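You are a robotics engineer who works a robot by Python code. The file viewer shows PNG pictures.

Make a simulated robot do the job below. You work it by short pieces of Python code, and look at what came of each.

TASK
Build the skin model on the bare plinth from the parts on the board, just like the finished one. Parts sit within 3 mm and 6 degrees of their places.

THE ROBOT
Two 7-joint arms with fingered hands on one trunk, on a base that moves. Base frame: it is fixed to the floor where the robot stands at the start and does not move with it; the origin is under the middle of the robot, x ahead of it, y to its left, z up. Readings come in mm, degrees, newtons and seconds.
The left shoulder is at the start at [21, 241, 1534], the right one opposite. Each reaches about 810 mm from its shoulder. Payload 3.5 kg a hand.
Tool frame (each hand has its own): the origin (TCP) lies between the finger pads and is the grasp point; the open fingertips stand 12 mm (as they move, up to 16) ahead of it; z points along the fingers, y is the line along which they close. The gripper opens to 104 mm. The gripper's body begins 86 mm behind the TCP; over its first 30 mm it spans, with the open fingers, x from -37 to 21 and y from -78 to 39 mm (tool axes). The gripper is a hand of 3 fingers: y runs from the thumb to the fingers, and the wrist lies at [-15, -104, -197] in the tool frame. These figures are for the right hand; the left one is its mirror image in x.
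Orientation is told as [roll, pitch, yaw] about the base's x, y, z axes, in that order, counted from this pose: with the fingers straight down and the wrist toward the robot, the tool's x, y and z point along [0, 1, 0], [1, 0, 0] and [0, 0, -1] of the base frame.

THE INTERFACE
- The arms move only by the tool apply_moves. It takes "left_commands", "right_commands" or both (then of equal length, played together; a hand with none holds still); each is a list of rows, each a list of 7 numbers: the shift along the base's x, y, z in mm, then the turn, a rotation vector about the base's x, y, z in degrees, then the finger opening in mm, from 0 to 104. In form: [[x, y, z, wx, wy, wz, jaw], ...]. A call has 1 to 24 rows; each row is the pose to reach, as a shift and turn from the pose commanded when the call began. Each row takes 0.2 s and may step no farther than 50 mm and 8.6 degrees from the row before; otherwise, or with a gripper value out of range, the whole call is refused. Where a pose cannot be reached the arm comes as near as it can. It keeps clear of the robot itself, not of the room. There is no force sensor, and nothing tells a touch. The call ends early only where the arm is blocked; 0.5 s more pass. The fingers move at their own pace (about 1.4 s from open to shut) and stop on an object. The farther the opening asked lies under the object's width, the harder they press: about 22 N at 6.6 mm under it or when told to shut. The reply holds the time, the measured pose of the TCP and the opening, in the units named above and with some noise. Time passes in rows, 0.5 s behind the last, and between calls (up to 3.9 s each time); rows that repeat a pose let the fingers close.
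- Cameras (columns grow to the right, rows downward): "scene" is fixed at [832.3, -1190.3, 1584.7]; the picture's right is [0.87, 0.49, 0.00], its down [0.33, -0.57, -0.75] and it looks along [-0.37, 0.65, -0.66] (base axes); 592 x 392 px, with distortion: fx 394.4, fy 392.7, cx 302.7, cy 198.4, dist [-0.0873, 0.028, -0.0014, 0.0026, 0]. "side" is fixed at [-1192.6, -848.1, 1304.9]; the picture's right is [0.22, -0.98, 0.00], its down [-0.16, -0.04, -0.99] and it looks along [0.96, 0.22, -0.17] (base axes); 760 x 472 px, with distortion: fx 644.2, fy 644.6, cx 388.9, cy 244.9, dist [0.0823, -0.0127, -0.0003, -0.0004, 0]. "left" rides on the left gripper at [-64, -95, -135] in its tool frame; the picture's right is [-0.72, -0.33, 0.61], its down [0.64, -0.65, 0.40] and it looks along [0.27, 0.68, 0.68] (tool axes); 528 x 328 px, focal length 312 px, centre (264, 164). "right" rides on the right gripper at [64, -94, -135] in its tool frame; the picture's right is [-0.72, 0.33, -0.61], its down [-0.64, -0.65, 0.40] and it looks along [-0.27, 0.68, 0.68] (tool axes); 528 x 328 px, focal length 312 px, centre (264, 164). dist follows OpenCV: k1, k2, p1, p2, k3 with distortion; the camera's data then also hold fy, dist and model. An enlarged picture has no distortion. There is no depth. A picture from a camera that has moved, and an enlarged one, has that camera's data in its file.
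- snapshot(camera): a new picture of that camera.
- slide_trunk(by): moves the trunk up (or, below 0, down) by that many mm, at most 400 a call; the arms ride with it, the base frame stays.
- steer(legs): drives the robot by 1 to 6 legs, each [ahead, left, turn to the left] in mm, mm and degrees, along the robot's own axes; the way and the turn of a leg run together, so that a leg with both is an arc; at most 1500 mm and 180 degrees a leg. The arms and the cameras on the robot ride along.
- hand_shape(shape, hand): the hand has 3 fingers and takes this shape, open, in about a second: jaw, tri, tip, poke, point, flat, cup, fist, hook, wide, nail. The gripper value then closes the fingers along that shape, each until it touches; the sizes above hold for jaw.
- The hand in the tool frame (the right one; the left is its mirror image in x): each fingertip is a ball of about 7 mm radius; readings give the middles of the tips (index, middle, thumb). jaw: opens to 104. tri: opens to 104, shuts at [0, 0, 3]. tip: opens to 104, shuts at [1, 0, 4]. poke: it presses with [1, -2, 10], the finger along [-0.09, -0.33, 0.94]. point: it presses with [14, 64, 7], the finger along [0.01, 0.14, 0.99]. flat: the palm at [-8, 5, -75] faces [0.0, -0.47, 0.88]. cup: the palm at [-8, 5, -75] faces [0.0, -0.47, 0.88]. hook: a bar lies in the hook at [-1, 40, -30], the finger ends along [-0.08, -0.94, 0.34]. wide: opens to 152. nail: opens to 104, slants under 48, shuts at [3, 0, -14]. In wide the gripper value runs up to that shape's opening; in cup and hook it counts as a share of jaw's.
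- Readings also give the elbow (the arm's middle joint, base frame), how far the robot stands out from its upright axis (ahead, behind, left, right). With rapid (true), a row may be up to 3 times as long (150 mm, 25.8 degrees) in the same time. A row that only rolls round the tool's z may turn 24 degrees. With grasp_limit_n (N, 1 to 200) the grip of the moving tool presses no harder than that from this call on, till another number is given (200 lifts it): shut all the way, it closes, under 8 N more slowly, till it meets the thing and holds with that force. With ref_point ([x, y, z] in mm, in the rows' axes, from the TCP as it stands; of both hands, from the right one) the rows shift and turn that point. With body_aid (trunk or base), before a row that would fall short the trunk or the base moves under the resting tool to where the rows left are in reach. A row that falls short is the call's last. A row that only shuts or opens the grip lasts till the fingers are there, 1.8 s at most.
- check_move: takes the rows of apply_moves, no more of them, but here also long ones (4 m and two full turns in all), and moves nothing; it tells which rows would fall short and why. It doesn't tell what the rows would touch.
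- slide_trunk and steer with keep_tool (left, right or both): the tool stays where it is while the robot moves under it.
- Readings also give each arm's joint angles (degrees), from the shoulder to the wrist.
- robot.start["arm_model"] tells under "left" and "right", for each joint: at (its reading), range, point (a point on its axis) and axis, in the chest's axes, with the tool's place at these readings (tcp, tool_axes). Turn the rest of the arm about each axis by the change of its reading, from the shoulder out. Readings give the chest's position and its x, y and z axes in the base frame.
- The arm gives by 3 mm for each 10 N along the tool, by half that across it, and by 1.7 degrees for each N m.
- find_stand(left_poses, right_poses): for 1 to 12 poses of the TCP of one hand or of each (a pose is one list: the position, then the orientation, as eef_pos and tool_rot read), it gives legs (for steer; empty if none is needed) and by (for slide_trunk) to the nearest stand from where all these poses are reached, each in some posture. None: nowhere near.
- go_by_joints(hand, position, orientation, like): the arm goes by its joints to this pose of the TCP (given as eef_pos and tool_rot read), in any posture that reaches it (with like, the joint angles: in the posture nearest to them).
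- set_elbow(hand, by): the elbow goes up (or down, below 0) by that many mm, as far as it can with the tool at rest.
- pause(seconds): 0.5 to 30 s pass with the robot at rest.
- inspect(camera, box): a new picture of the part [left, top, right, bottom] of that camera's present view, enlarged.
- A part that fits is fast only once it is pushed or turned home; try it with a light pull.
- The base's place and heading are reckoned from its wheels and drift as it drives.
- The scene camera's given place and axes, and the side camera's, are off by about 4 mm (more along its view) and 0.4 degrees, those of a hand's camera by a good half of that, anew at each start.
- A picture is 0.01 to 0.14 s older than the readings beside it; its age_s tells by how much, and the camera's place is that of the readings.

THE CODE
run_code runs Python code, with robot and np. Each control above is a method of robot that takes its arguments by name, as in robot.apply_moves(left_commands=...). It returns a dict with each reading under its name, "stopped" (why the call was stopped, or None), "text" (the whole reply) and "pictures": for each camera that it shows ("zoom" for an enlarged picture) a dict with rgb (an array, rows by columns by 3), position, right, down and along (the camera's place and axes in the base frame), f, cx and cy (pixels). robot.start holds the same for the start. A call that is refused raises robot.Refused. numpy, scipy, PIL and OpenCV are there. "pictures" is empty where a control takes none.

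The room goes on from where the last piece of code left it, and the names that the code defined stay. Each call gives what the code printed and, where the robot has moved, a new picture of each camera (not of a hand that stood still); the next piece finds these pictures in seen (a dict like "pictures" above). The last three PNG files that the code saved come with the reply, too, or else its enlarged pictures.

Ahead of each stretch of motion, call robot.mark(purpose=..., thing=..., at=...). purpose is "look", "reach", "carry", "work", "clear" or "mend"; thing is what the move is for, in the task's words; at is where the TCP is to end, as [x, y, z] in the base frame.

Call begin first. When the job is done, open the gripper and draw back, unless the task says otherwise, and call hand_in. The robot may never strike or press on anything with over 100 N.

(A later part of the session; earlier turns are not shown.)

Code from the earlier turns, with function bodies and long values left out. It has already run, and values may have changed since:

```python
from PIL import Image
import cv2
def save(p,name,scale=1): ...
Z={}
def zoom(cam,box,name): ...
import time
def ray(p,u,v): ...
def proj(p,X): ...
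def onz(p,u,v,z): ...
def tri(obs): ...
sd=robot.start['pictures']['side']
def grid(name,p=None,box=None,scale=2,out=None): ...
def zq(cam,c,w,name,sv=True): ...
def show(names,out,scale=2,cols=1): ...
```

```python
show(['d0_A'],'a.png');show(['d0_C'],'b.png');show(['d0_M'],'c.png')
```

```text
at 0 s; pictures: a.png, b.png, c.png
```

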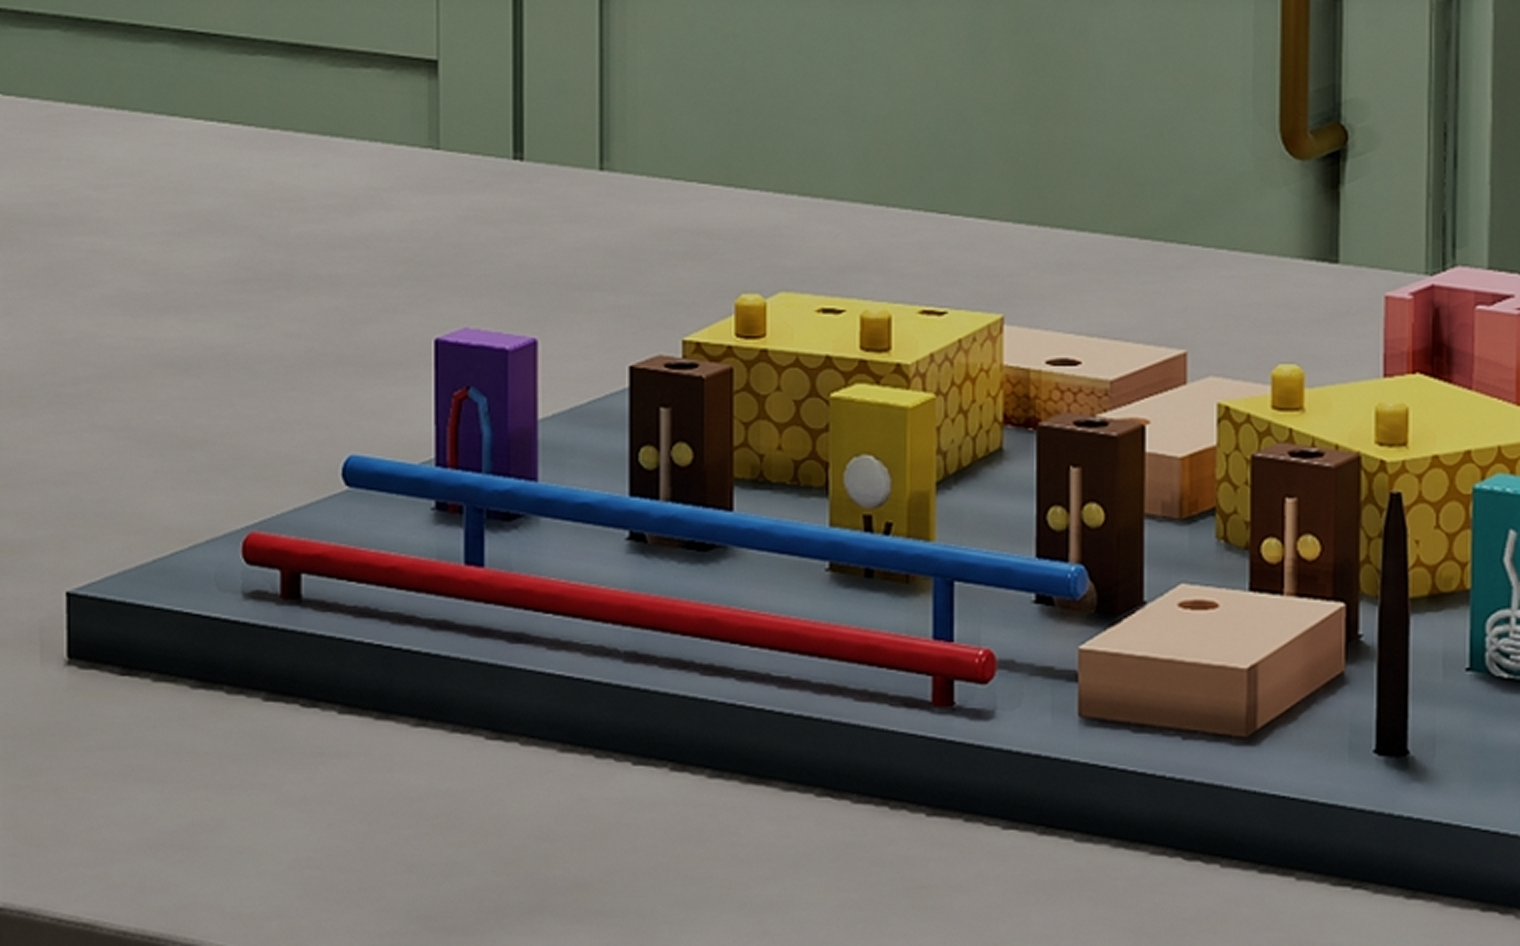

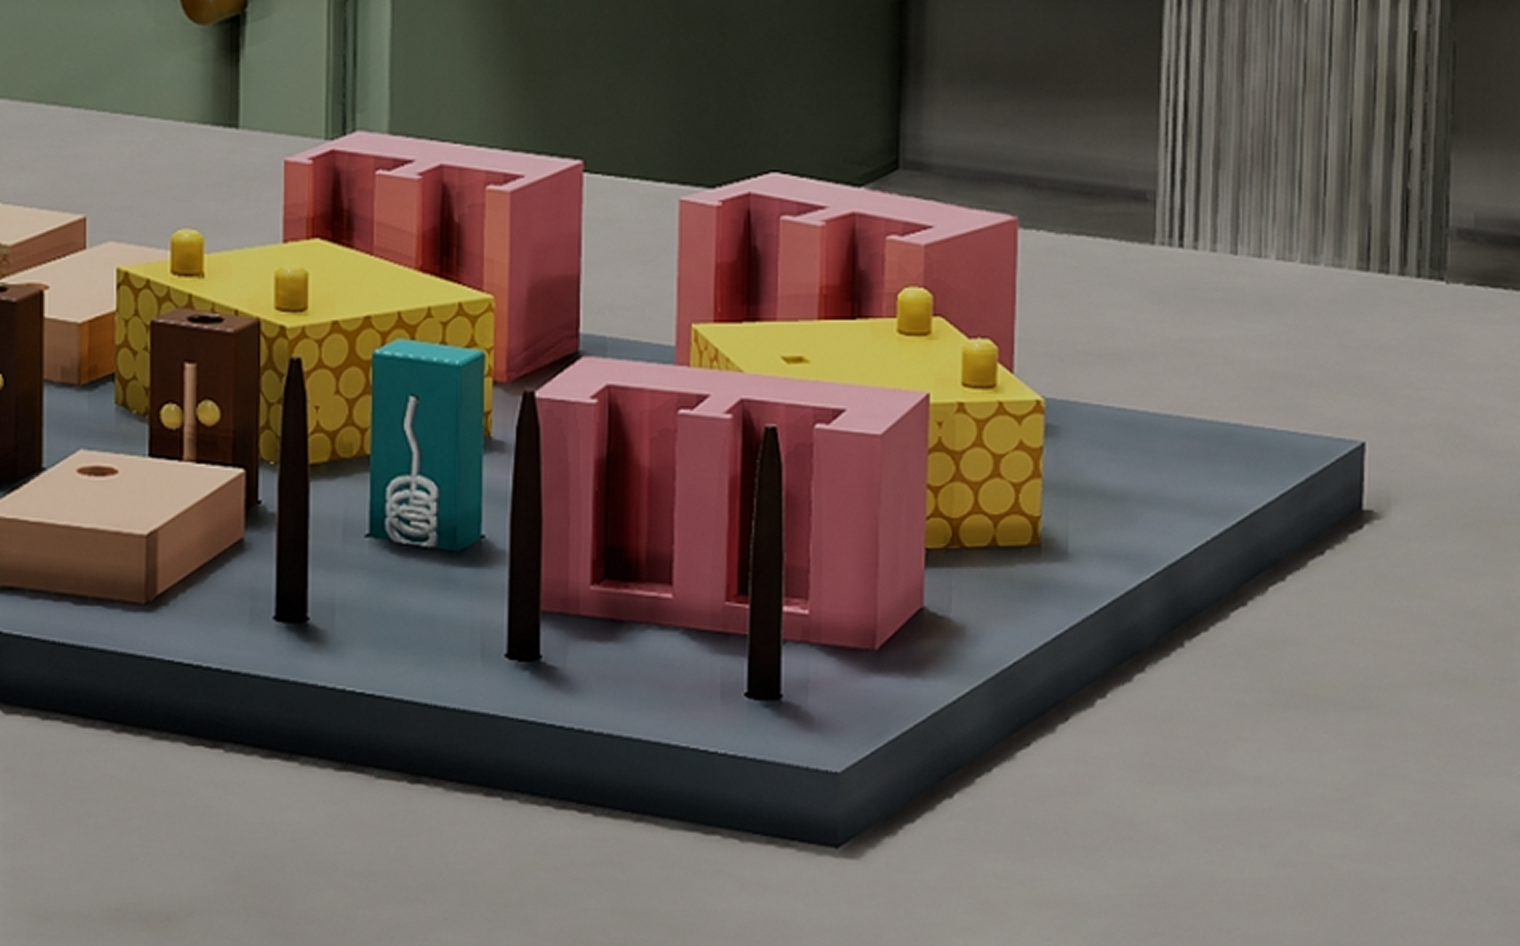

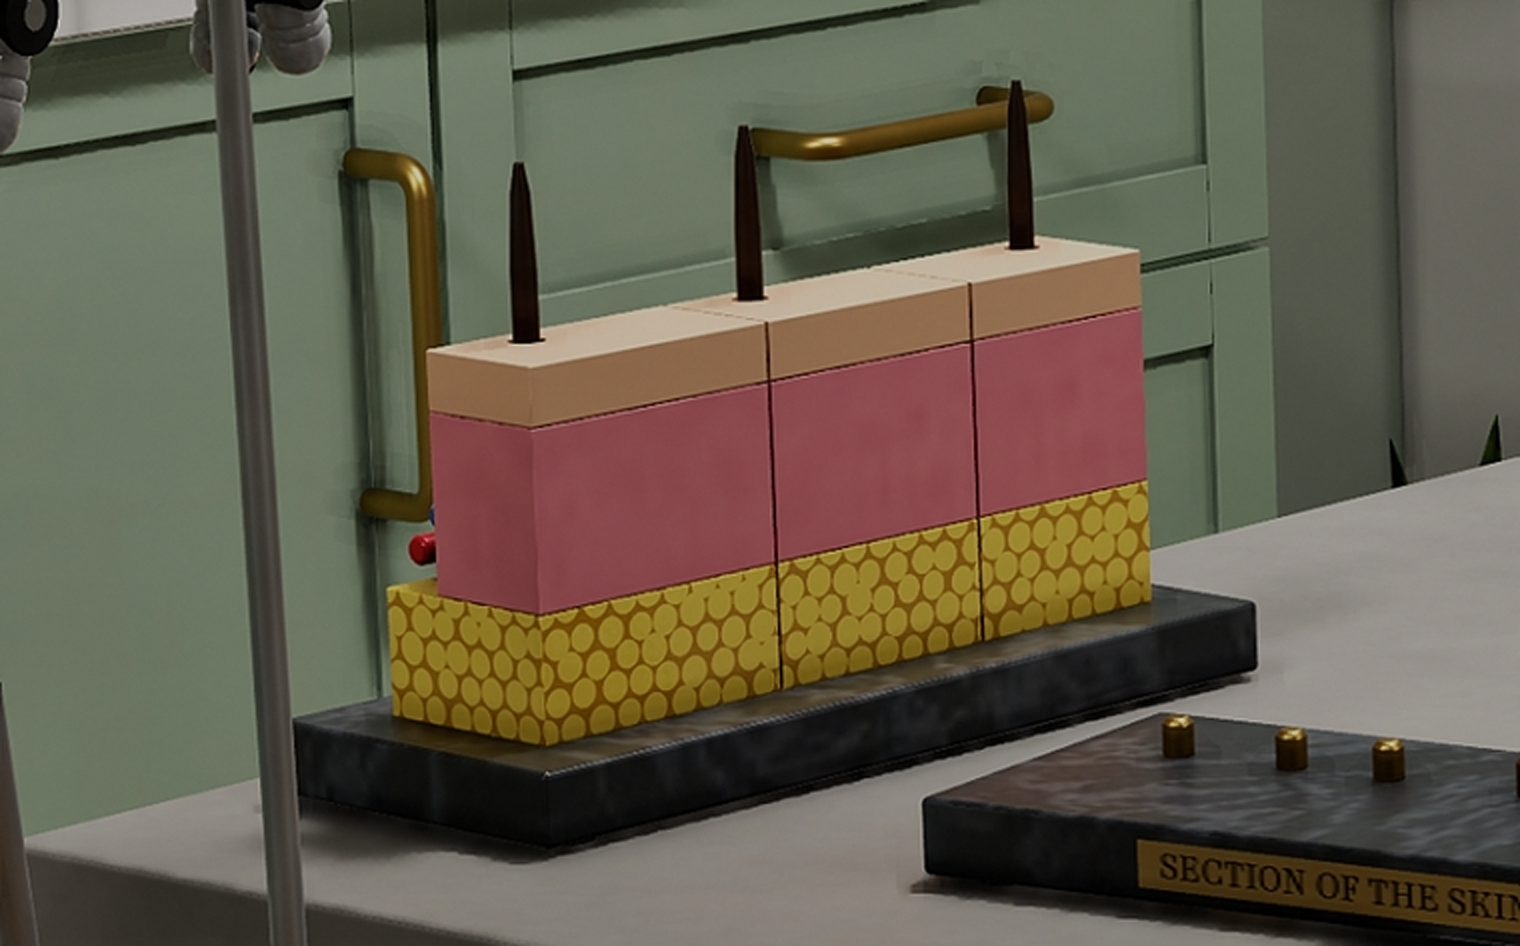

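```python
def P2(n,U,V): return (Z[n],U/2,V/2)
def height(n,top,bot,z0=831):
    B=onz(*P2(n,*bot),z0); o,d=ray(*P2(n,*top)); t=((B-o)[:2]@d[:2])/(d[:2]@d[:2]); return (o+t*d)[2]-z0
print('fat h',height('s0_FA',(598,427),(569,536)),height('s0_FB',(322,472),(309,578)),height('s0_FC',(268,412),(275,520)),height('s0_FC',(720,493),(715,596)))
print('derm h',height('s0_DA',(555,588),(571,742)),height('s0_DB',(817,266),(785,415)),height('s0_DB',(689,468),(661,620)))
print('epi h',height('s0_EA',(494,519),(494,570)),height('s0_FA',(759,734),(746,783)))
print('ins h',height('s0_EA',(641,490),(638,634)),height('s0_IA',(530,506),(516,650)))
print('hair h',height('s0_DA',(293,256),(326,452)),height('s0_DA',(540,106),(561,302)))
def quad(name,n,pts,z,extra=()):
    # corners: back-left, back-right, front-right, front-left as seen from the front
    Q=np.array([onz(*P2(n,*p),z) for p in pts]); c=Q.mean(0)
    r=(Q[1]-Q[0]+Q[2]-Q[3])/2; b=(Q[0]-Q[3]+Q[1]-Q[2])/2
    yaw=np.degrees(np.arctan2(b[1]/np.linalg.norm(b)+r[0]/np.linalg.norm(r),b[0]/np.linalg.norm(b)-r[1]/np.linalg.norm(r)))
    ex=np.array([np.cos(np.radians(yaw)),np.sin(np.radians(yaw)),0]); ey=np.array([-ex[1],ex[0],0])
    print(name,'c',c,'w %.1f d %.1f yaw %.1f'%(np.linalg.norm(r),np.linalg.norm(b),yaw))
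    for e in extra:
        X=onz(*P2(n,*e[:2]),z+(e[2] if len(e)>2 else 0))-c; print('     ',e,'back %.1f left %.1f'%(X@ex,X@ey))
    return c,yaw
quad('FA','s0_FA',[(343,269),(515,110),(767,257),(598,427)],865,[(429,257),(523,167),(650,273),(624,364)])
quad('FB','s0_FB',[(231,214),(582,152),(686,402),(322,472)],865,[(318,246),(531,207)])
quad('FC','s0_FC',[(720,493),(268,412),(347,123),(775,192)],865,[(361,375),(648,425),(438,162),(560,229)])
quad('DA','s0_DA',[(865,324),(555,588),(402,462),(712,208)],881,[(522,475),(613,396),(643,375),(733,298),(464,412),(474,420),(538,353),(585,313),(657,253),(556,353),(676,254)])
quad('DB','s0_DB',[(689,468),(332,657),(205,460),(556,286)],881,[(305,524),(423,464),(459,447),(575,388),(261,433),(355,386),(414,359),(504,312)])
quad('DC','s0_FB',[(1005,508),(761,698),(595,542),(839,363)],881,[(685,597),(778,528),(807,506),(897,439),(621,523),(696,468),(742,435),(813,381)])
quad('EA','s0_EA',[(270,356),(494,519),(629,409),(407,249)][::1],847,[(535,394)])
quad('EB','s0_FB',[(671,207),(961,478),(1109,373),(819,113)],847,[(867,214)])
quad('EC','s0_FA',[(988,549),(759,734),(595,602),(825,426)],847,[(704,583)])
quad('purple','s0_IA',[(974,210),(906,257),(860,222),(926,178)],873)
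quad('br1','s0_IA',[(796,329),(725,378),(678,343),(749,295)],873,[(736,334)])
quad('yellow','s0_IA',[(608,455),(531,507),(485,469),(560,419)],873)
quad('br2','s0_IA',[(408,589),(329,642),(283,603),(360,550)],873,[(346,594)])
quad('br3','s0_EA',[(726,435),(642,492),(596,451),(680,395)],873,[(661,441)])
quad('teal','s0_EA',[(503,586),(416,646),(368,602),(456,541)],873)
for uv in [(326,452),(561,302),(784,161)]: print('hair',onz(*P2('s0_DA',*uv),831))
print('red legs',onz(*P2('s0_IA',560,147),831),onz(*P2('s0_EA',501,214),831))
print('blue legs',onz(*P2('s0_IA',616,291),831),onz(*P2('s0_EA',718,273),831))
print('red ends',tri([P2('s0_IA',595,89),P2('d0_A',250,547)]),tri([P2('s0_EA',460,204),P2('d0_A',988,666)]))
print('blue ends',tri([P2('s0_IA',737,154),P2('d0_A',349,470)]),tri([P2('s0_EA',593,288),P2('d0_A',1079,581)]))
quad('PL','s0_PL',[(1021,221),(519,678),(163,494),(683,77)],836,[(833,185,10),(769,240,10),(712,289,10),(627,362,10),(566,414,10),(457,507,10)])
for a,b in [((240,75),(531,367)),((229,126),(533,428)),((192,273),(540,614)),((169,372),(545,745)),((895,392),(1139,251)),((879,445),(1141,308)),((824,597),(1147,480)),((789,703),(1149,602))]:
    print(tri([P2('s0_M',*a),P2('d0_M',*b)]))
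```

```text
fat h 33.68059871691912 33.239582989627024 34.79929753460806 33.5065486664198
derm h 47.82641472373314 47.53029126736544 49.15230799554001
epi h 15.711073872930683 15.172660335995488
ins h 43.49735097177768 43.32931439879803
hair h 59.69070798755945 59.464537462406156
FA c [ 718.1 -511.   865. ] w 61.7 d 60.1 yaw 166.1
      (429, 257) back 19.5 left 16.3
      (523, 167) back 19.6 left -18.0
      (650, 273) back -15.4 left -10.9
      (624, 364) back -24.7 left 13.4
FB c [ 650.6 -659.7  865. ] w 70.1 d 60.3 yaw 132.2
      (318, 246) back 19.3 left 21.1
      (531, 207) back 19.4 left -21.3
FC c [ 598.3 -793.7  865. ] w 78.3 d 59.8 yaw -71.3
      (361, 375) back 19.7 left -25.2
      (648, 425) back 19.8 left 25.1
      (438, 162) back -24.8 left -21.2
      (560, 229) back -15.3 left 2.9
DA c [ 505.4 -769.2  881. ] w 77.9 d 40.0 yaw -12.6
      (522, 475) back -2.0 left -26.5
      (613, 396) back -2.4 left -3.6
      (643, 375) back -1.8 left 3.4
      (733, 298) back -2.1 left 26.7
      (464, 412) back -19.8 left -24.2
      (474, 420) back -17.2 left -24.1
      (538, 353) back -19.6 left -6.1
      (585, 313) back -19.8 left 5.9
      (657, 253) back -20.0 left 24.6
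      (556, 353) back -17.1 left -3.9
      (676, 254) back -17.2 left 26.8
DB c [ 695.1 -786.7  881. ] w 70.2 d 39.8 yaw -31.8
      (305, 524) back -2.1 left -26.6
      (423, 464) back -2.0 left -3.5
      (459, 447) back -1.8 left 3.5
      (575, 388) back -1.8 left 26.8
      (261, 433) back -19.9 left -24.3
      (355, 386) back -19.9 left -5.7
      (414, 359) back -19.4 left 5.9
      (504, 312) back -19.8 left 24.4
DC c [ 727.4 -684.7  881. ] w 61.8 d 39.9 yaw -22.0
      (685, 597) back -2.2 left -26.6
      (778, 528) back -2.1 left -3.6
      (807, 506) back -2.1 left 3.8
      (897, 439) back -2.0 left 26.8
      (621, 523) back -20.0 left -24.5
      (696, 468) back -19.9 left -5.8
      (742, 435) back -19.8 left 5.7
      (813, 381) back -20.1 left 24.3
EA c [ 515.8 -631.8  847. ] w 62.0 d 39.7 yaw 166.0
      (535, 394) back -14.8 left -9.5
EB c [ 716.7 -601.3  847. ] w 78.4 d 40.1 yaw -24.2
      (867, 214) back -15.3 left 9.9
EC c [ 782.6 -549.1  847. ] w 70.1 d 39.8 yaw -21.5
      (704, 583) back -9.6 left -14.9
purple c [ 648.8 -433.2  873. ] w 21.8 d 13.4 yaw -20.6
br1 c [ 629.1 -486.   873. ] w 22.0 d 13.3 yaw -20.1
      (736, 334) back -0.6 left 0.3
yellow c [ 609.3 -539.   873. ] w 22.1 d 13.4 yaw -20.5
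br2 c [ 589.6 -592.   873. ] w 21.5 d 13.4 yaw -20.1
      (346, 594) back -0.2 left 0.5
br3 c [ 570.1 -644.9  873. ] w 21.8 d 13.2 yaw -20.2
      (661, 441) back -0.4 left 0.3
teal c [ 550.5 -697.9  873. ] w 21.6 d 13.7 yaw -19.6
hair [ 438.2 -780.7  831. ]
hair [ 457.2 -728.5  831. ]
hair [ 476.6 -676.3  831. ]
red legs [ 558.  -407.2  831. ] [ 495.5 -573.4  831. ]
blue legs [ 588.2 -444.6  831. ] [ 543.4 -565.6  831. ]
red ends (array([ 560.1, -392.3,  841.4]), array([2.4, 2.4])) (array([ 490.7, -580.2,  841.9]), array([3., 3.]))
blue ends (array([ 600.2, -406.6,  851.1]), array([2.7, 2.7])) (array([ 530.4, -594.8,  851.9]), array([3.4, 3.4]))
PL c [ 611.3 -170.4  836. ] w 251.1 d 103.7 yaw -12.4
      (833, 185, 10) back 11.1 left 92.7
      (769, 240, 10) back 11.2 left 59.0
      (712, 289, 10) back 11.3 left 29.7
      (627, 362, 10) back 11.5 left -12.5
      (566, 414, 10) back 11.5 left -41.6
      (457, 507, 10) back 11.5 left -91.9
(array([616.3,  82.4, 935. ]), array([0.8, 0.8]))
(array([616.7,  82.6, 919. ]), array([1., 1.]))
(array([616.2,  82.5, 870.7]), array([1.3, 1.3]))
(array([616.4,  82.8, 836.6]), array([1.3, 1.3]))
(array([811.5,  -0.3, 934.8]), array([1.2, 1.2]))
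(array([812.2,  -0.1, 918.7]), array([1.2, 1.2]))
(array([812.2,  -0.3, 870.7]), array([1.1, 1.1]))
(array([813. ,   0.4, 836. ]), array([1.3, 1.3]))
at 0 s; pictures: none, as the robot has not moved
```

```python
from scipy.spatial.transform import Rotation as Rot
from scipy.optimize import least_squares
R0=np.array([[0,1,0],[1,0,0],[0,0,-1.]]).T
def rpy2R(r): return Rot.from_euler('xyz',r,degrees=True).as_matrix()@R0
def R2rpy(R): return Rot.from_matrix(R@R0.T).as_euler('xyz',degrees=True)
def Rz(a): return Rot.from_euler('z',a,degrees=True).as_matrix()
AM=robot.start['arm_model']
def rodr(a,t):
    K=np.array([[0,-a[2],a[1]],[a[2],0,-a[0]],[-a[1],a[0],0]]); return np.eye(3)+np.sin(t)*K+(1-np.cos(t))*K@K
ARM={h:dict(at=np.array(m['at']),rng=np.array(m['range']),pt=np.array(m['point']),ax=np.array(m['axis'])/np.linalg.norm(m['axis'],axis=1)[:,None],tcp=np.array(m['tcp']),R=np.array(m['tool_axes']).T) for h,m in AM.items()}
def fk(h,q):
    m=ARM[h]; R=np.eye(3); t=np.zeros(3); ax=[];pt=[]
    for i in range(7):
        ax.append(R@m['ax'][i]); pt.append(R@m['pt'][i]+t)
        Ri=rodr(m['ax'][i],np.radians(q[i]-m['at'][i]))
        t=t+R@(m['pt'][i]-Ri@m['pt'][i]); R=R@Ri
    return R@m['tcp']+t,R@m['R'],np.array(ax),np.array(pt)
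def ik(h,p,R,q0,it=60):
    m=ARM[h]; q=np.array(q0,float); lo,hi=m['rng'].T; mid=(lo+hi)/2; half=(hi-lo)/2
    for k in range(it):
        P,Rc,ax,pt=fk(h,q)
        e=np.r_[(p-P)/200,Rot.from_matrix(R@Rc.T).as_rotvec()]
        J=np.vstack([np.cross(ax,P-pt).T/200,ax.T])
        Jp=J.T@np.linalg.inv(J@J.T+1e-3*np.eye(6))
        g=-((q-mid)/half)**5*0.15 if k<it-10 else np.zeros(7)
        dq=Jp@e+(np.eye(7)-Jp@J)@g
        dq*=min(1,0.35/max(1e-9,np.abs(dq).max()))
        q=np.clip(q+np.degrees(dq),lo,hi)
        if k>12 and np.abs(dq).max()<2e-3: break
    P,Rc,ax,pt=fk(h,q)
    return q,np.linalg.norm(p-P)+200*np.linalg.norm(Rot.from_matrix(R@Rc.T).as_rotvec()),np.minimum(q-lo,hi-q).min()
print(tri([P2('s0_M',70,372),P2('d0_M',547,776)]),tri([P2('s0_M',794,768),P2('d0_M',1254,603)]))
print(onz(*P2('s0_M',70,372),836),onz(*P2('s0_M',169,372),836),onz(*P2('s0_M',789,703),836),onz(*P2('s0_M',794,768),836),onz(*P2('s0_M',1018,635),836),onz(*P2('s0_M',913,629),836))
poses=[[783,-549,840,0,0,-21.5],[695,-787,870,0,0,-32],[438,-781,870,0,0,-20],[635,-97,970,0,0,-12],[717,-601,840,0,0,66],[650,-660,855,0,0,132],[598,-794,855,0,0,-71],[718,-511,855,0,0,-104],[625,-97,860,0,0,78]]
for sub in [poses,poses[:4],poses[:1]]:
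    r=robot.find_stand(right_poses=sub); print(r['text'])
```

```text
(array([590.3,  69.3, 835.6]), array([1., 1.])) (array([820.2, -27.8, 835.2]), array([1.7, 1.7]))
[590.7  66.6 836. ] [616.6  81.4 836. ] [813.1  -2.1 836. ] [820.3 -32.3 836. ] [862.   62.9 836. ] [836.   51.5 836. ]
legs: [[225.0, -225.0, 0.0]]
by: -400.0
legs: [[225.0, -225.0, 0.0]]
by: -300.0
legs: [[150.0, -75.0, 0.0]]
by: -500.0
at 0 s; pictures: scene, side
```

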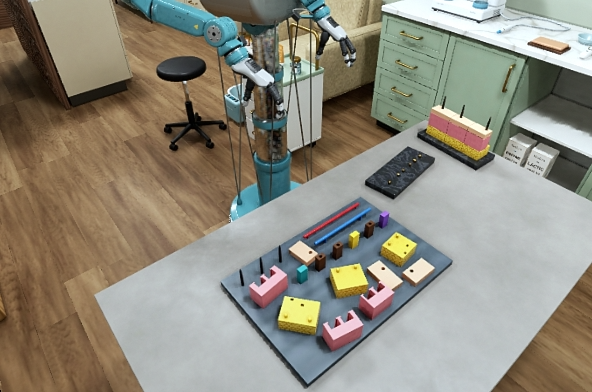

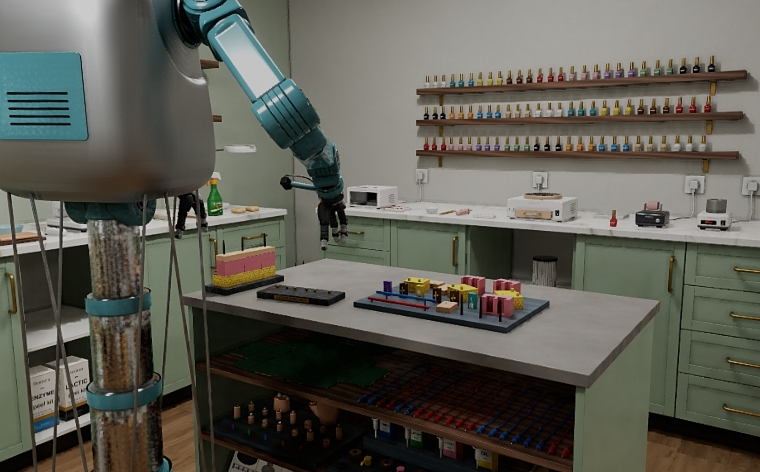

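```python
nT=np.array([0.939,-0.344]); tT=np.array([0.344,0.939])
core=[[783,-549,842,-21.5],[695,-787,870,-32],[727,-685,870,-22],[438,-781,870,-20],[505,-769,870,-12],[635,-97,975,-12],[630,-97,860,-12],[717,-601,842,66],[516,-632,842,-104],[598,-794,855,-71],[525,-490,842,-20]]
opt={'FBpick132':[650,-660,855,132],'FBpick42':[650,-660,855,42],'FBpick-48':[650,-660,855,-48],'FBpick-138':[650,-660,855,-138],'FApick-104':[718,-511,855,-104],'FApick76':[718,-511,855,76],'FApick166':[718,-511,855,166],'FApl78':[620,-97,860,78],'FApl-102':[620,-97,860,-102],'FApl168':[620,-97,860,168],'FBpl168':[605,-162,860,168],'EBpick-114':[717,-601,842,-114],'EBpl168':[600,-235,930,168]}
def wristdist(b,hd,cz,ps):
    sh=np.r_[b+(Rz(hd)@[20,-240.5,0])[:2],cz]
    w=np.array(ps[:3])+rpy2R([0,0,ps[3]])@[-15,-104,-197]
    return np.linalg.norm(w-sh)
m=ARM['right']; print(np.linalg.norm(m['pt'][3]-m['pt'][1]),np.linalg.norm(m['pt'][5]-m['pt'][3]))
for hd in [-20,0,15,30,45]:
  for t in [0,-100,-200,-300]:
    b=nT*205+tT*t; cz=1200
    print(hd,t,b,np.array([wristdist(b,hd,cz,p) for p in core]).round(),np.array([wristdist(b,hd,cz,p) for p in opt.values()]).round())
```

```text
303.0159401747703 279.9408687562429
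-20 0 [192.5 -70.5] [616. 658. 625. 518. 549. 455. 472. 706. 484. 597. 373.] [751. 647. 547. 666. 626. 674. 742. 515. 604. 644. 613. 667. 584.]
-20 -100 [ 158.1 -164.4] [621. 627. 607. 455. 494. 534. 548. 687. 479. 567. 372.] [732. 615. 534. 665. 651. 667. 753. 572. 684. 710. 672. 678. 634.]
-20 -200 [ 123.7 -258.3] [642. 610. 604. 407. 455. 618. 630. 682. 495. 553. 397.] [726. 598. 540. 679. 690. 675. 777. 640. 769. 782. 739. 704. 695.]
-20 -300 [  89.3 -352.2] [677. 610. 618. 379. 435. 707. 717. 692. 529. 557. 443.] [734. 597. 563. 707. 740. 698. 813. 716. 856. 861. 813. 742. 764.]
0 0 [192.5 -70.5] [539. 596. 556. 484. 506. 388. 409. 637. 414. 536. 308.] [681. 586. 478. 590. 545. 600. 662. 439. 542. 571. 537. 588. 503.]
0 -100 [ 158.1 -164.4] [541. 557. 531. 410. 441. 473. 490. 612. 403. 498. 299.] [657. 546. 458. 586. 570. 589. 671. 501. 626. 640. 599. 597. 556.]
0 -200 [ 123.7 -258.3] [561. 534. 525. 350. 391. 563. 577. 603. 416. 477. 323.] [647. 523. 460. 598. 610. 594. 695. 574. 715. 717. 671. 623. 621.]
0 -300 [  89.3 -352.2] [598. 530. 537. 311. 362. 656. 668. 611. 452. 477. 373.] [653. 518. 483. 626. 663. 617. 732. 653. 806. 799. 749. 663. 695.]
15 0 [192.5 -70.5] [493. 568. 522. 485. 499. 331. 356. 601. 378. 510. 278.] [644. 560. 443. 546. 490. 557. 611. 380. 488. 511. 476. 538. 440.]
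15 -100 [ 158.1 -164.4] [488. 521. 488. 403. 425. 420. 439. 569. 356. 462. 255.] [613. 511. 414. 534. 511. 539. 615. 443. 574. 582. 540. 542. 494.]
15 -200 [ 123.7 -258.3] [504. 490. 474. 331. 364. 513. 528. 553. 362. 432. 271.] [597. 479. 407. 541. 550. 539. 636. 517. 665. 660. 613. 564. 561.]
15 -300 [  89.3 -352.2] [537. 478. 480. 278. 322. 608. 621. 556. 394. 425. 318.] [598. 466. 425. 566. 602. 558. 671. 599. 757. 744. 692. 602. 636.]
30 0 [192.5 -70.5] [463. 562. 508. 508. 516. 270. 301. 585. 363. 507. 273.] [627. 555. 429. 518. 447. 533. 573. 324. 430. 451. 418. 502. 383.]
30 -100 [ 158.1 -164.4] [448. 505. 463. 420. 434. 361. 384. 543. 326. 448. 230.] [587. 497. 387. 497. 460. 505. 570. 383. 517. 521. 479. 497. 433.]
30 -200 [ 123.7 -258.3] [454. 463. 437. 339. 361. 455. 474. 518. 318. 406. 228.] [562. 454. 368. 495. 493. 496. 584. 457. 608. 600. 552. 512. 498.]
30 -300 [  89.3 -352.2] [482. 440. 434. 270. 304. 552. 567. 512. 341. 386. 266.] [554. 430. 375. 513. 543. 507. 614. 540. 702. 684. 632. 545. 574.]
45 0 [192.5 -70.5] [455. 579. 517. 551. 552. 207. 247. 591. 373. 526. 294.] [631. 573. 440. 512. 422. 532. 555. 277. 371. 396. 367. 487. 337.]
45 -100 [ 158.1 -164.4] [427. 513. 461. 459. 465. 299. 327. 540. 321. 458. 233.] [582. 506. 384. 479. 423. 492. 541. 328. 457. 462. 422. 470. 378.]
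45 -200 [ 123.7 -258.3] [421. 460. 423. 371. 384. 394. 416. 504. 294. 403. 205.] [547. 452. 349. 466. 446. 471. 546. 398. 548. 539. 492. 474. 439.]
45 -300 [  89.3 -352.2] [438. 424. 405. 291. 313. 491. 509. 485. 301. 368. 223.] [528. 414. 341. 473. 489. 471. 569. 479. 642. 623. 571. 499. 512.]
at 0 s; pictures: none, as the robot has not moved
```

```python
def solve(h,b,hd,cz,pos,R,q0=None):
    Rc=Rz(hd); c=np.r_[b,cz]
    q,e,mg=ik(h,Rc.T@(np.array(pos,float)-c),Rc.T@R,ARM[h]['at'] if q0 is None else q0)
    el=Rc@fk(h,q)[3][3]+c
    return q,e,mg,el
t0=time.time()
for hd,t,cz in [(25,-150,1250),(35,-150,1270),(40,-190,1260)]:
    b=nT*198+tT*t; print('stand',b,hd,cz)
    qh=solve('right',b,hd,cz,[620,-400,950],rpy2R([0,0,-15]))[0]
    for nm,p in list(enumerate(core))+list(opt.items()):
        q=qh
        for s in (0.34,0.67,1):
            pp=np.array([620,-400,950,-15])*(1-s)+np.array(p)*s
            q,e,mg,el=solve('right',b,hd,cz,pp[:3],rpy2R([0,0,pp[3]]),q)
        print('  ',nm,p[3],q.round(),'err %.0f mg %.0f'%(e,mg),'elbow z %.0f'%el[2])
print(time.time()-t0)
for z in (1140,1170,1200): print(z,proj(sd,[0,0,z]))
```

```text
stand [ 134.3 -209. ] 25 1250
   0 -21.5 [ 13.  55. -15.  78.  27. -60.  54.] err 0 mg 55 elbow z 1084
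   1 -32 [-16.  51.  39.  70.  36. -57.  20.] err 0 mg 50 elbow z 1074
   2 -22 [-18.  58.  21.  81.  40. -54.  35.] err 0 mg 48 elbow z 1100
   3 -20 [-31.  11.  83. 106.  50. -75. -24.] err 0 mg 34 elbow z 1000
   4 -12 [-29.  19.  76. 100.  50. -74. -25.] err 0 mg 37 elbow z 1005
   5 -12 [ 85.  20. -98.  95.  51. -95. 114.] err 0 mg 20 elbow z 1221
   6 -12 [ 30.   1. -39.  85. -16. -97.  70.] err 0 mg 18 elbow z 1000
   7 66 [ 17.  58.  -3.  44.  95. -75. -88.] err 0 mg 40 elbow z 1106
   8 -104 [ -33.   52.   15.  115.   27. -112.  136.] err 0 mg 3 elbow z 1084
   9 -71 [-17.  34.  49.  89.   6. -80.  55.] err 0 mg 35 elbow z 1018
   10 -20 [-43.  38.  12. 135.   2. -75.  68.] err 0 mg 9 elbow z 1059
   FBpick132 132 [  55.   54.  -25.    5.   62. -109. -164.] err 31 mg 3 elbow z 1164
   FBpick42 42 [-21.  50.  40.  73.  83. -70. -61.] err 0 mg 45 elbow z 1072
   FBpick-48 -48 [-25.  46.  27. 102.  17. -77.  67.] err 0 mg 38 elbow z 1056
   FBpick-138 -138 [ 55.  11.  81.  61. -89. -89.  94.] err 0 mg 26 elbow z 1087
   FApick-104 -104 [ 45.  -4.  53.  68. -74. -90.  82.] err 0 mg 19 elbow z 1050
   FApick76 76 [ 19.  59. -14.  59.  98. -72. -79.] err 0 mg 43 elbow z 1106
   FApick166 166 [  59.   44.  -51.   28.   75. -112. -162.] err 41 mg 3 elbow z 1145
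   FApl78 78 [ 44.  30. -56.  87.  58. -56. -11.] err 0 mg 53 elbow z 1064
   FApl-102 -102 [  69.  -22.   19.    2.  -44. -105.  152.] err 24 mg 0 elbow z 1172
   FApl168 168 [  66.    1.  -64.   22.   88.  -98. -125.] err 19 mg 17 elbow z 1141
   FBpl168 168 [  64.   19.  -75.   47.  101.  -94. -117.] err 0 mg 21 elbow z 1127
   EBpick-114 -114 [ 47.  10.  58.  55. -70. -89.  88.] err 0 mg 26 elbow z 1060
   EBpl168 168 [  70.   38.  -80.   73.  111.  -95. -109.] err 0 mg 20 elbow z 1168
stand [ 134.3 -209. ] 35 1270
   0 -21.5 [ -9.  43.  22.  83.  19. -62.  41.] err 0 mg 53 elbow z 1054
   1 -32 [-18.  38.  66.  70.  30. -60.   4.] err 0 mg 48 elbow z 1057
   2 -22 [-18.  36.  53.  83.  29. -63.  12.] err 0 mg 48 elbow z 1046
   3 -20 [-34.   4.  95.  99.  54. -72. -33.] err 0 mg 27 elbow z 1024
   4 -12 [-32.  12.  89.  95.  53. -72. -34.] err 0 mg 34 elbow z 1025
   5 -12 [  24.  -11.  -12.  105.  -39. -106.   42.] err 0 mg 9 elbow z 1013
   6 -12 [ 17.  -3. -19.  93. -31. -93.  60.] err 0 mg 20 elbow z 989
   7 66 [ -8.  54.  32.  47.  87. -78. -90.] err 0 mg 37 elbow z 1104
   8 -104 [ 10.  -9.  75. 116. -44. -89.  55.] err 0 mg 14 elbow z 974
   9 -71 [-16.  23.  72.  88.  -1. -75.  40.] err 0 mg 40 elbow z 1011
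   10 -20 [-43.   1.  33. 135.   2. -66.  36.] err 0 mg 9 elbow z 1034
   FBpick132 132 [  20.   65.   -6.   19.   80. -108. -160.] err 23 mg 7 elbow z 1157
   FBpick42 42 [-28.  38.  61.  72.  76. -76. -69.] err 0 mg 38 elbow z 1067
   FBpick-48 -48 [-19.  20.  54. 103.   5. -76.  39.] err 0 mg 39 elbow z 1003
   FBpick-138 -138 [ 49.  18.  91.  67. -87. -84.  89.] err 0 mg 31 elbow z 1089
   FApick-104 -104 [ 43.  -2.  69.  77. -76. -84.  76.] err 0 mg 21 elbow z 1058
   FApick76 76 [ -9.  54.  23.  64.  90. -76. -81.] err 0 mg 39 elbow z 1098
   FApick166 166 [  59.   45.  -48.    2.   70. -106. -172.] err 35 mg 0 elbow z 1168
   FApl78 78 [ 30.  40. -44.  95.  53. -55.  -8.] err 0 mg 49 elbow z 1067
   FApl-102 -102 [  51.  -23.   27.   38.  -60. -112.  136.] err 0 mg 0 elbow z 1110
   FApl168 168 [  61.   19.  -68.   39.   96.  -93. -118.] err 0 mg 22 elbow z 1136
   FBpl168 168 [  56.   35.  -70.   64.  101.  -90. -111.] err 0 mg 25 elbow z 1130
   EBpick-114 -114 [ 45.  12.  77.  64. -77. -81.  81.] err 0 mg 34 elbow z 1069
   EBpl168 168 [  58.   53.  -70.   85.  108.  -92. -105.] err 0 mg 23 elbow z 1172
stand [ 120.6 -246.5] 40 1260
   0 -21.5 [-12.  41.  28.  87.  17. -66.  43.] err 0 mg 49 elbow z 1040
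   1 -32 [-20.  33.  72.  78.  26. -65.   6.] err 0 mg 46 elbow z 1033
   2 -22 [-19.  32.  59.  89.  26. -67.  13.] err 0 mg 47 elbow z 1025
   3 -20 [-34.  -2.  98. 106.  54. -73. -29.] err 0 mg 21 elbow z 1013
   4 -12 [-33.   6.  92. 102.  52. -74. -29.] err 0 mg 29 elbow z 1012
   5 -12 [  28.  -12.   -7.  101.  -42. -106.   42.] err 0 mg 9 elbow z 1015
   6 -12 [ 20.  -3. -15.  90. -32. -94.  61.] err 0 mg 20 elbow z 987
   7 66 [-17.  50.  43.  57.  85. -78. -83.] err 0 mg 37 elbow z 1084
   8 -104 [ 16. -12.  80. 120. -49. -88.  53.] err 0 mg 11 elbow z 971
   9 -71 [-15.  19.  77.  95.  -3. -79.  39.] err 0 mg 36 elbow z 991
   10 -20 [-44.   1.  31. 138.  -3. -70.  43.] err 0 mg 6 elbow z 1026
   FBpick132 132 [   2.   69.   -7.   27.  101. -103. -153.] err 0 mg 12 elbow z 1151
   FBpick42 42 [-31.  33.  66.  80.  74. -77. -63.] err 0 mg 35 elbow z 1049
   FBpick-48 -48 [-19.  16.  57. 108.   2. -80.  40.] err 0 mg 35 elbow z 988
   FBpick-138 -138 [ 51.  18.  94.  73. -89. -85.  88.] err 0 mg 30 elbow z 1084
   FApick-104 -104 [ 47.  -2.  74.  79. -81. -83.  76.] err 0 mg 21 elbow z 1059
   FApick76 76 [-16.  52.  31.  71.  88. -76. -76.] err 0 mg 39 elbow z 1084
   FApick166 166 [  51.   55.  -56.   21.   91. -106. -166.] err 0 mg 6 elbow z 1151
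   FApl78 78 [ 31.  40. -43.  94.  52. -56.  -5.] err 0 mg 50 elbow z 1063
   FApl-102 -102 [  61.  -19.   44.   24.  -69. -108.  143.] err 0 mg 4 elbow z 1136
   FApl168 168 [  62.   18.  -64.   32.   95.  -94. -119.] err 0 mg 21 elbow z 1135
   FBpl168 168 [  56.   36.  -67.   61.  101.  -90. -110.] err 0 mg 25 elbow z 1124
   EBpick-114 -114 [ 47.  12.  82.  68. -81. -81.  80.] err 0 mg 34 elbow z 1066
   EBpl168 168 [  58.   55.  -67.   84.  109.  -92. -103.] err 0 mg 23 elbow z 1164
9.250290870666504
1140 [117.8 214.8]
1170 [116.7 200.4]
1200 [115.6 185.8]
at 0 s; pictures: none, as the robot has not moved
```

```python
rs=[robot.snapshot(camera='right') for i in range(4)]
print(rs[0].keys()); print(rs[0]['text'])
for r in rs: print(r.get('right_eef_pos'),r.get('right_tool_rot'),r['pictures']['right']['position'].tolist(),r['pictures']['right']['along'].tolist())
print(np.abs(rs[0]['pictures']['right']['rgb'].astype(float)-rs[1]['pictures']['right']['rgb']).mean())
r=robot.inspect(camera='right',box=[130,0,230,90]); print(r.keys()); print({k:(v.tolist() if hasattr(v,'tolist') else v) for k,v in r['pictures']['zoom'].items() if k!='rgb'})
for h in ('left','right'):
    p=robot.start['pictures'][h]; R=rpy2R(robot.start[h+'_tool_rot'])
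    print(h,(R.T@(p['position']-robot.start[h+'_eef_pos'])).tolist(),(R.T@np.array([p['right'],p['down'],p['along']]).T).round(4).tolist())
```

```text
dict_keys(['stopped', 'text', 'taken', 'pictures'])
taken
None None [157.4, -326.9, 1192.4] [0.6838, -0.2679, -0.6787]
None None [157.4, -326.9, 1192.4] [0.6838, -0.2679, -0.6787]
None None [157.4, -326.9, 1192.4] [0.6838, -0.2679, -0.6787]
None None [157.4, -326.9, 1192.4] [0.6838, -0.2679, -0.6787]
1.0319929477703869
dict_keys(['stopped', 'text', '3.64 times; it has an f, cx and cy of its own', 'pictures'])
{'position': [157.4, -326.9, 1192.4], 'right': [0.3273, -0.7187, 0.6134], 'down': [-0.6522, -0.6415, -0.4038], 'along': [0.6838, -0.2679, -0.6787], 'f': 1136.7, 'cx': 570.1, 'cy': 597.7, 'age_s': 0.032}
left [-65.93444219488117, -94.91522181636556, -133.79999999999995] [[-0.7179, 0.6432, 0.2662], [-0.3283, -0.6502, 0.6853], [0.6138, 0.4045, 0.6779]]
right [64.7664059347051, -95.28710648509063, -133.80000000000018] [[-0.7193, -0.6404, -0.2691], [0.326, -0.6533, 0.6833], [-0.6134, 0.4038, 0.6787]]
at 0 s; pictures: 040_zoom.png
```

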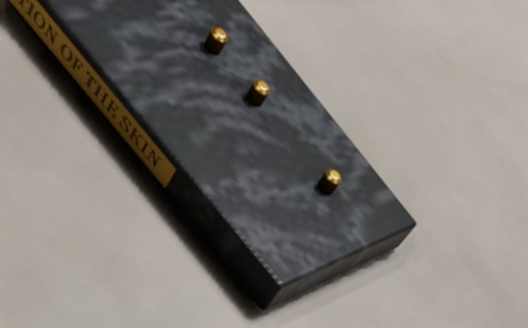

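```python
from matplotlib.path import Path as MPath
```

```text
Traceback (most recent call last):
  File "code16", line 2, in <module>
    from matplotlib.path import Path as MPath
ModuleNotFoundError: No module named 'matplotlib'
at 0 s; pictures: none, as the robot has not moved
```

```python
from scipy.optimize import minimize
from scipy import ndimage as ndi
CAMT={}
for h in ('left','right'):
    p=robot.start['pictures'][h]; R=rpy2R(robot.start[h+'_tool_rot'])
    CAMT[h]=(R.T@(p['position']-robot.start[h+'_eef_pos']),R.T@np.array([p['right'],p['down'],p['along']]).T)
def handcam(h,pos,R):
    t,C=CAMT[h]; A=R@C
    return dict(position=np.array(pos)+R@t,right=A[:,0],down=A[:,1],along=A[:,2],f=312,cx=264,cy=164)
mk=np.ones((328,528),np.uint8); cv2.fillPoly(mk,[np.array([(0,125),(150,92),(190,102),(268,148),(252,182),(222,182),(250,245),(338,298),(338,328),(0,328)])],0)
mk=np.pad(mk,300); SD=ndi.distance_transform_edt(mk)-ndi.distance_transform_edt(1-mk)
def free(uv): return ndi.map_coordinates(SD,[np.clip(uv[:,1]+300,0,927),np.clip(uv[:,0]+300,0,1127)],order=1)
def frame(c,yaw): 
    return lambda b,l,z: np.array([c[0],c[1],0])+Rz(yaw)@[b,l,0]+[0,0,z]
MF=frame((722,58),-113.0); PF=frame((611.3,-170.4),-12.4)
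mpts=np.array([MF(b,l,z) for b in (-40,-20) for l in (-106,0,106) for z in (860,935)])
lo,hi=ARM['left']['rng'].T
def look_cost(q,b,hd,cz,q0):
    P,R,ax,pt=fk('left',q); P=Rz(hd)@P+np.r_[b,cz]; R=Rz(hd)@R
    c=handcam('left',P,R); d=c['position']-MF(-20,0,895); cosn=-(d@Rz(-113)[:,0])/np.linalg.norm(d)
    if ((mpts-c['position'])@c['along']).min()<50: return 1e5
    f=free(proj(c,mpts))
    return (np.clip(15-f,0,None)**2).sum()*0.05+3000*max(0,0.58-cosn)**2*10+((q-q0)**2).sum()*0.004+max(0,1010-P[2])**2*0.05+max(0,q0[3]*0+25-q[3])**2
q0=solve('left',(0,0),0,1290,robot.start['left_eef_pos'],rpy2R([0,0,0]))[0]; print(q0)
best=None
for yaw in (-40,-70):
    qs=solve('left',(0,0),0,1290,[480,300,1020],rpy2R([0,0,yaw]),q0)[0]
    r=minimize(look_cost,qs,args=((0,0),0,1290,q0),method='Powell',bounds=list(zip(lo+15,hi-15)),options=dict(maxfev=3000))
    r=minimize(look_cost,qs,args=((0,0),0,1290,q0),method='L-BFGS-B',bounds=list(zip(lo+15,hi-15)),options=dict(eps=0.05))
    P,R,_,_=fk('left',r.x); P=P+[0,0,1290]; c=handcam('left',P,R); d=c['position']-MF(-20,0,895)
    print(r.fun,r.x,P,R2rpy(R),c['position'],np.degrees(np.arccos(-(d@Rz(-113)[:,0])/np.linalg.norm(d))),proj(c,mpts).round().tolist())
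```

```text
[   3.   -23.   -51.6  132.7  -48.6 -115.    14.1]
97.95045336435386 [ 43.2  13.2  31.3  65.   27.3 -99.9  77.4] [ 573.1  349.3 1009.4] [-48.1  65.5  63.5] [ 562.   451.6 1153.1] 54.794851493804835 [[341.0, 261.0], [380.0, 299.0], [405.0, 239.0], [453.0, 271.0], [461.0, 221.0], [513.0, 247.0], [341.0, 273.0], [379.0, 313.0], [404.0, 251.0], [451.0, 284.0], [459.0, 233.0], [511.0, 260.0]]
208.75952426328107 [  54.9   16.    20.2   52.8   46.1  -91.1 -147.9] [ 647.4  340.8 1069. ] [  56.8   12.7 -104.9] [ 527.   464.4 1107.5] 55.1707737943887 [[327.0, 52.0], [278.0, 74.0], [319.0, 114.0], [279.0, 135.0], [314.0, 157.0], [279.0, 176.0], [317.0, 45.0], [269.0, 66.0], [311.0, 106.0], [271.0, 126.0], [307.0, 150.0], [273.0, 168.0]]
at 0 s; pictures: none, as the robot has not moved
```

```python
q0=ARM['left']['at']
def look_cost(q,b,hd,cz,q0):
    P,R,ax,pt=fk('left',q); P=Rz(hd)@P+np.r_[b,cz]; R=Rz(hd)@R
    c=handcam('left',P,R); d=c['position']-MF(-20,0,895); cosn=-(d@Rz(-113)[:,0])/np.linalg.norm(d)
    if ((mpts-c['position'])@c['along']).min()<50: return 1e5
    uv=proj(c,mpts); f=np.minimum(free(uv),np.minimum(np.minimum(uv[:,0],528-uv[:,0]),np.minimum(uv[:,1],328-uv[:,1])))
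    ang=np.degrees(np.linalg.norm(Rot.from_matrix(R@R0.T).as_rotvec()))
    return (np.clip(12-f,0,None)**2).sum()*0.05+30000*max(0,0.5-cosn)**2+((q-q0)**2).sum()*0.001+ang**2*0.01+max(0,1010-P[2])**2*0.05+max(0,28-q[3])**2
for yaw,pit in ((-40,-20),(-70,-10),(-20,-30)):
    qs=solve('left',(0,0),0,1535,[450,400,1100],rpy2R([0,pit,yaw]),q0)[0]
    r=minimize(look_cost,qs,args=((0,0),0,1535,q0),method='L-BFGS-B',bounds=list(zip(lo+15,hi-15)),options=dict(eps=0.05))
    P,R,_,_=fk('left',r.x); P=P+[0,0,1535]; c=handcam('left',P,R); d=c['position']-MF(-20,0,895)
    print(round(r.fun),r.x,P,R2rpy(R),c['position'],np.degrees(np.arccos(-(d@Rz(-113)[:,0])/np.linalg.norm(d))),proj(c,mpts).round().tolist())
B=np.array([134.,-209]); HD=30; CZ=1290
ppts=np.array([PF(b,l,z) for b in (-40,22) for l in (-106,0,106) for z in (836,945)])
def obs_cost(q,q0):
    P,R,ax,pt=fk('left',q); P=Rz(HD)@P+np.r_[B,CZ]; R=Rz(HD)@R
    c=handcam('left',P,R)
    if ((ppts-c['position'])@c['along']).min()<50: return 1e5
    uv=proj(c,ppts); f=np.minimum(free(uv),np.minimum(np.minimum(uv[:,0],528-uv[:,0]),np.minimum(uv[:,1],328-uv[:,1])))
    ang=np.degrees(np.linalg.norm(Rot.from_matrix(Rz(-HD)@R@R0.T).as_rotvec()))
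    return (np.clip(12-f,0,None)**2).sum()*0.05+((c['position']-PF(-300,190,1000))**2).sum()*0.02+((q-q0)**2).sum()*0.001+ang**2*0.003+max(0,900-P[2])**2*0.05
for yaw,pit in ((-40,-20),(-10,-10),(-20,-40)):
    qs=solve('left',B,HD,CZ,[450,100,920],rpy2R([0,pit,yaw]),q0)[0]
    r=minimize(obs_cost,qs,args=(q0,),method='L-BFGS-B',bounds=list(zip(lo+15,hi-15)),options=dict(eps=0.05))
    P,R,_,_=fk('left',r.x); P=Rz(HD)@P+np.r_[B,CZ]; R=Rz(HD)@R; c=handcam('left',P,R)
    print(round(r.fun),r.x,P,R2rpy(R),c['position'],proj(c,ppts).round().tolist())
```

```text
107 [ 62.1  52.3 -83.8  27.7 -25.7  56.9  37.5] [ 551.9  525.  1174.1] [ 36.3  -2.  -74.9] [ 398.8  584.3 1239.7] 60.987862399128026 [[366.0, 25.0], [330.0, 20.0], [333.0, 56.0], [301.0, 52.0], [308.0, 78.0], [280.0, 76.0], [364.0, 15.0], [328.0, 9.0], [331.0, 47.0], [300.0, 43.0], [307.0, 71.0], [279.0, 68.0]]
133 [  51.1   38.6   15.4   27.7   57.3  -79.9 -130.8] [ 544.9  544.8 1199.2] [ 32.9   0.1 -73.7] [ 395.3  599.8 1275.9] 61.19460860283985 [[358.0, 27.0], [326.0, 20.0], [325.0, 54.0], [296.0, 50.0], [300.0, 75.0], [273.0, 72.0], [357.0, 17.0], [325.0, 10.0], [324.0, 46.0], [295.0, 41.0], [299.0, 68.0], [273.0, 64.0]]
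106 [ 52.3  50.4 -50.6  27.8 -53.8  61.   42. ] [ 547.7  529.  1170.8] [ 36.7  -1.8 -75.1] [ 394.4  588.5 1235.7] 60.94032229258093 [[361.0, 25.0], [325.0, 20.0], [329.0, 55.0], [298.0, 52.0], [306.0, 78.0], [277.0, 76.0], [359.0, 15.0], [324.0, 9.0], [328.0, 47.0], [296.0, 43.0], [305.0, 70.0], [276.0, 68.0]]
46 [ 34.5  33.3 -59.5  83.4 110.2 -27.4 -41.2] [504.9  38.  907.3] [-30.4 -25.4 -12. ] [ 361.    79.7 1001.1] [[517.0, 132.0], [516.0, 24.0], [429.0, 166.0], [417.0, 59.0], [335.0, 204.0], [309.0, 97.0], [468.0, 121.0], [463.0, 30.0], [393.0, 151.0], [378.0, 60.0], [312.0, 182.0], [288.0, 91.0]]
61 [ 52.8  41.4 -89.9  95.8  78.3  -5.9   7.8] [485.9  26.8 911.7] [-27.6 -21.4  -8.2] [ 345.1   50.7 1015.8] [[518.0, 119.0], [521.0, 7.0], [422.0, 155.0], [410.0, 49.0], [326.0, 192.0], [297.0, 91.0], [472.0, 106.0], [468.0, 10.0], [390.0, 137.0], [375.0, 45.0], [308.0, 168.0], [282.0, 81.0]]
30 [ 57.1  37.1 -97.6  82.9   8.7  15.7  82.6] [502.1  32.2 906.3] [-34.2 -25.6  -9.5] [358.1  77.3 998.5] [[512.0, 149.0], [516.0, 42.0], [423.0, 179.0], [416.0, 71.0], [328.0, 210.0], [307.0, 102.0], [465.0, 136.0], [464.0, 46.0], [389.0, 161.0], [379.0, 70.0], [307.0, 187.0], [287.0, 96.0]]
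at 0 s; pictures: none, as the robot has not moved
```

```python
qobs=r.x.copy()
def look2(q,b,hd,cz,q0,Rref,cs):
    P,R,ax,pt=fk('left',q); P=Rz(hd)@P+np.r_[b,cz]; R=Rz(hd)@R
    c=handcam('left',P,R); d=c['position']-MF(-20,0,895); cosn=-(d@Rz(-113)[:,0])/np.linalg.norm(d)
    if ((mpts-c['position'])@c['along']).min()<50: return 1e5
    uv=proj(c,mpts); f=np.minimum(free(uv),np.minimum(np.minimum(uv[:,0],528-uv[:,0]),np.minimum(uv[:,1],328-uv[:,1])))
    ang=np.degrees(np.linalg.norm(Rot.from_matrix(R@Rref.T).as_rotvec()))
    return (np.clip(12-f,0,None)**2).sum()*0.05+30000*max(0,cs-cosn)**2+((q-q0)**2).sum()*0.001+ang**2*0.01+max(0,930-P[2])**2*0.05+max(0,25-q[3])**2
for b,hd,cz,Rref in ((B,HD,CZ,rpy2R([-34,-25,-9])),((0,0),0,1290,R0)):
  for rr in ((0,-20,-40),(30,0,-75),(0,-40,-20)):
    qs=solve('left',b,hd,cz,[480,280,1000],rpy2R(rr),q0)[0]
    r=minimize(look2,qs,args=(b,hd,cz,qobs,Rref,0.5),method='L-BFGS-B',bounds=list(zip(lo+12,hi-12)),options=dict(eps=0.05))
    P,R,_,_=fk('left',r.x); P=Rz(hd)@P+np.r_[b,cz]; R=Rz(hd)@R; c=handcam('left',P,R); d=c['position']-MF(-20,0,895)
    print(round(r.fun),r.x,P,R2rpy(R),c['position'],np.degrees(np.arccos(-(d@Rz(-113)[:,0])/np.linalg.norm(d))),proj(c,mpts).round().tolist())
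```

```text
328 [  71.6   21.2  -38.7   25.2   95.5  -68.2 -160. ] [ 614.8  352.8 1067.1] [ 60.3  17.7 -84.8] [ 458.6  426.7 1104.5] 63.782863344767215 [[295.0, 11.0], [245.0, 37.0], [280.0, 67.0], [240.0, 90.0], [270.0, 104.0], [237.0, 124.0], [285.0, 0.0], [235.0, 25.0], [272.0, 58.0], [232.0, 80.0], [264.0, 96.0], [230.0, 116.0]]
344 [  71.7   27.4  -55.3   24.1   90.   -49.7 -160. ] [ 563.8  482.1 1025.1] [ 58.6  41.6 -71.5] [ 403.3  493.8 1098.1] 63.11742380437504 [[81.0, 6.0], [27.0, 34.0], [83.0, 59.0], [40.0, 86.0], [84.0, 95.0], [48.0, 120.0], [68.0, -5.0], [12.0, 21.0], [72.0, 49.0], [27.0, 76.0], [74.0, 87.0], [38.0, 112.0]]
201 [ 75.6  25.  -88.3  24.5 -21.4  62.4 -12.2] [ 621.3  314.4 1054.6] [ 75.1  20.7 -92.6] [ 479.7  420.2 1060.8] 61.35897791594507 [[300.0, 15.0], [253.0, 60.0], [305.0, 76.0], [269.0, 112.0], [308.0, 114.0], [279.0, 145.0], [286.0, 7.0], [240.0, 51.0], [294.0, 69.0], [258.0, 104.0], [299.0, 108.0], [270.0, 138.0]]
48 [ 66.1  41.8 -40.1  24.9  93.8 -74.1 -13.7] [ 564.7  428.1 1017.3] [-37.8  11.6   0.7] [ 500.6  457.2 1179.6] 60.364775634896894 [[461.0, 158.0], [498.0, 117.0], [441.0, 100.0], [469.0, 57.0], [425.0, 55.0], [448.0, 12.0], [477.0, 159.0], [517.0, 119.0], [454.0, 101.0], [485.0, 58.0], [437.0, 56.0], [461.0, 12.0]]
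49 [ 67.   38.  -32.6  25.9  81.5 -76.2  -0.2] [ 580.3  405.7 1028.6] [-39.4  17.9   7. ] [ 530.8  434.  1196. ] 60.33886887902981 [[455.0, 187.0], [499.0, 156.0], [447.0, 121.0], [483.0, 84.0], [441.0, 69.0], [472.0, 29.0], [470.0, 190.0], [518.0, 160.0], [461.0, 124.0], [500.0, 87.0], [453.0, 72.0], [486.0, 32.0]]
21 [ 69.1  55.4 -80.3  30.8 -29.5  57.7 109.1] [ 559.9  499.5 1013.9] [-13.6 -18.8 -21.9] [ 420.8  520.1 1121. ] 60.60463921274795 [[503.0, 79.0], [492.0, 24.0], [447.0, 65.0], [435.0, 20.0], [409.0, 55.0], [396.0, 17.0], [517.0, 70.0], [509.0, 14.0], [459.0, 58.0], [447.0, 12.0], [419.0, 49.0], [407.0, 11.0]]
at 0 s; pictures: none, as the robot has not moved
```

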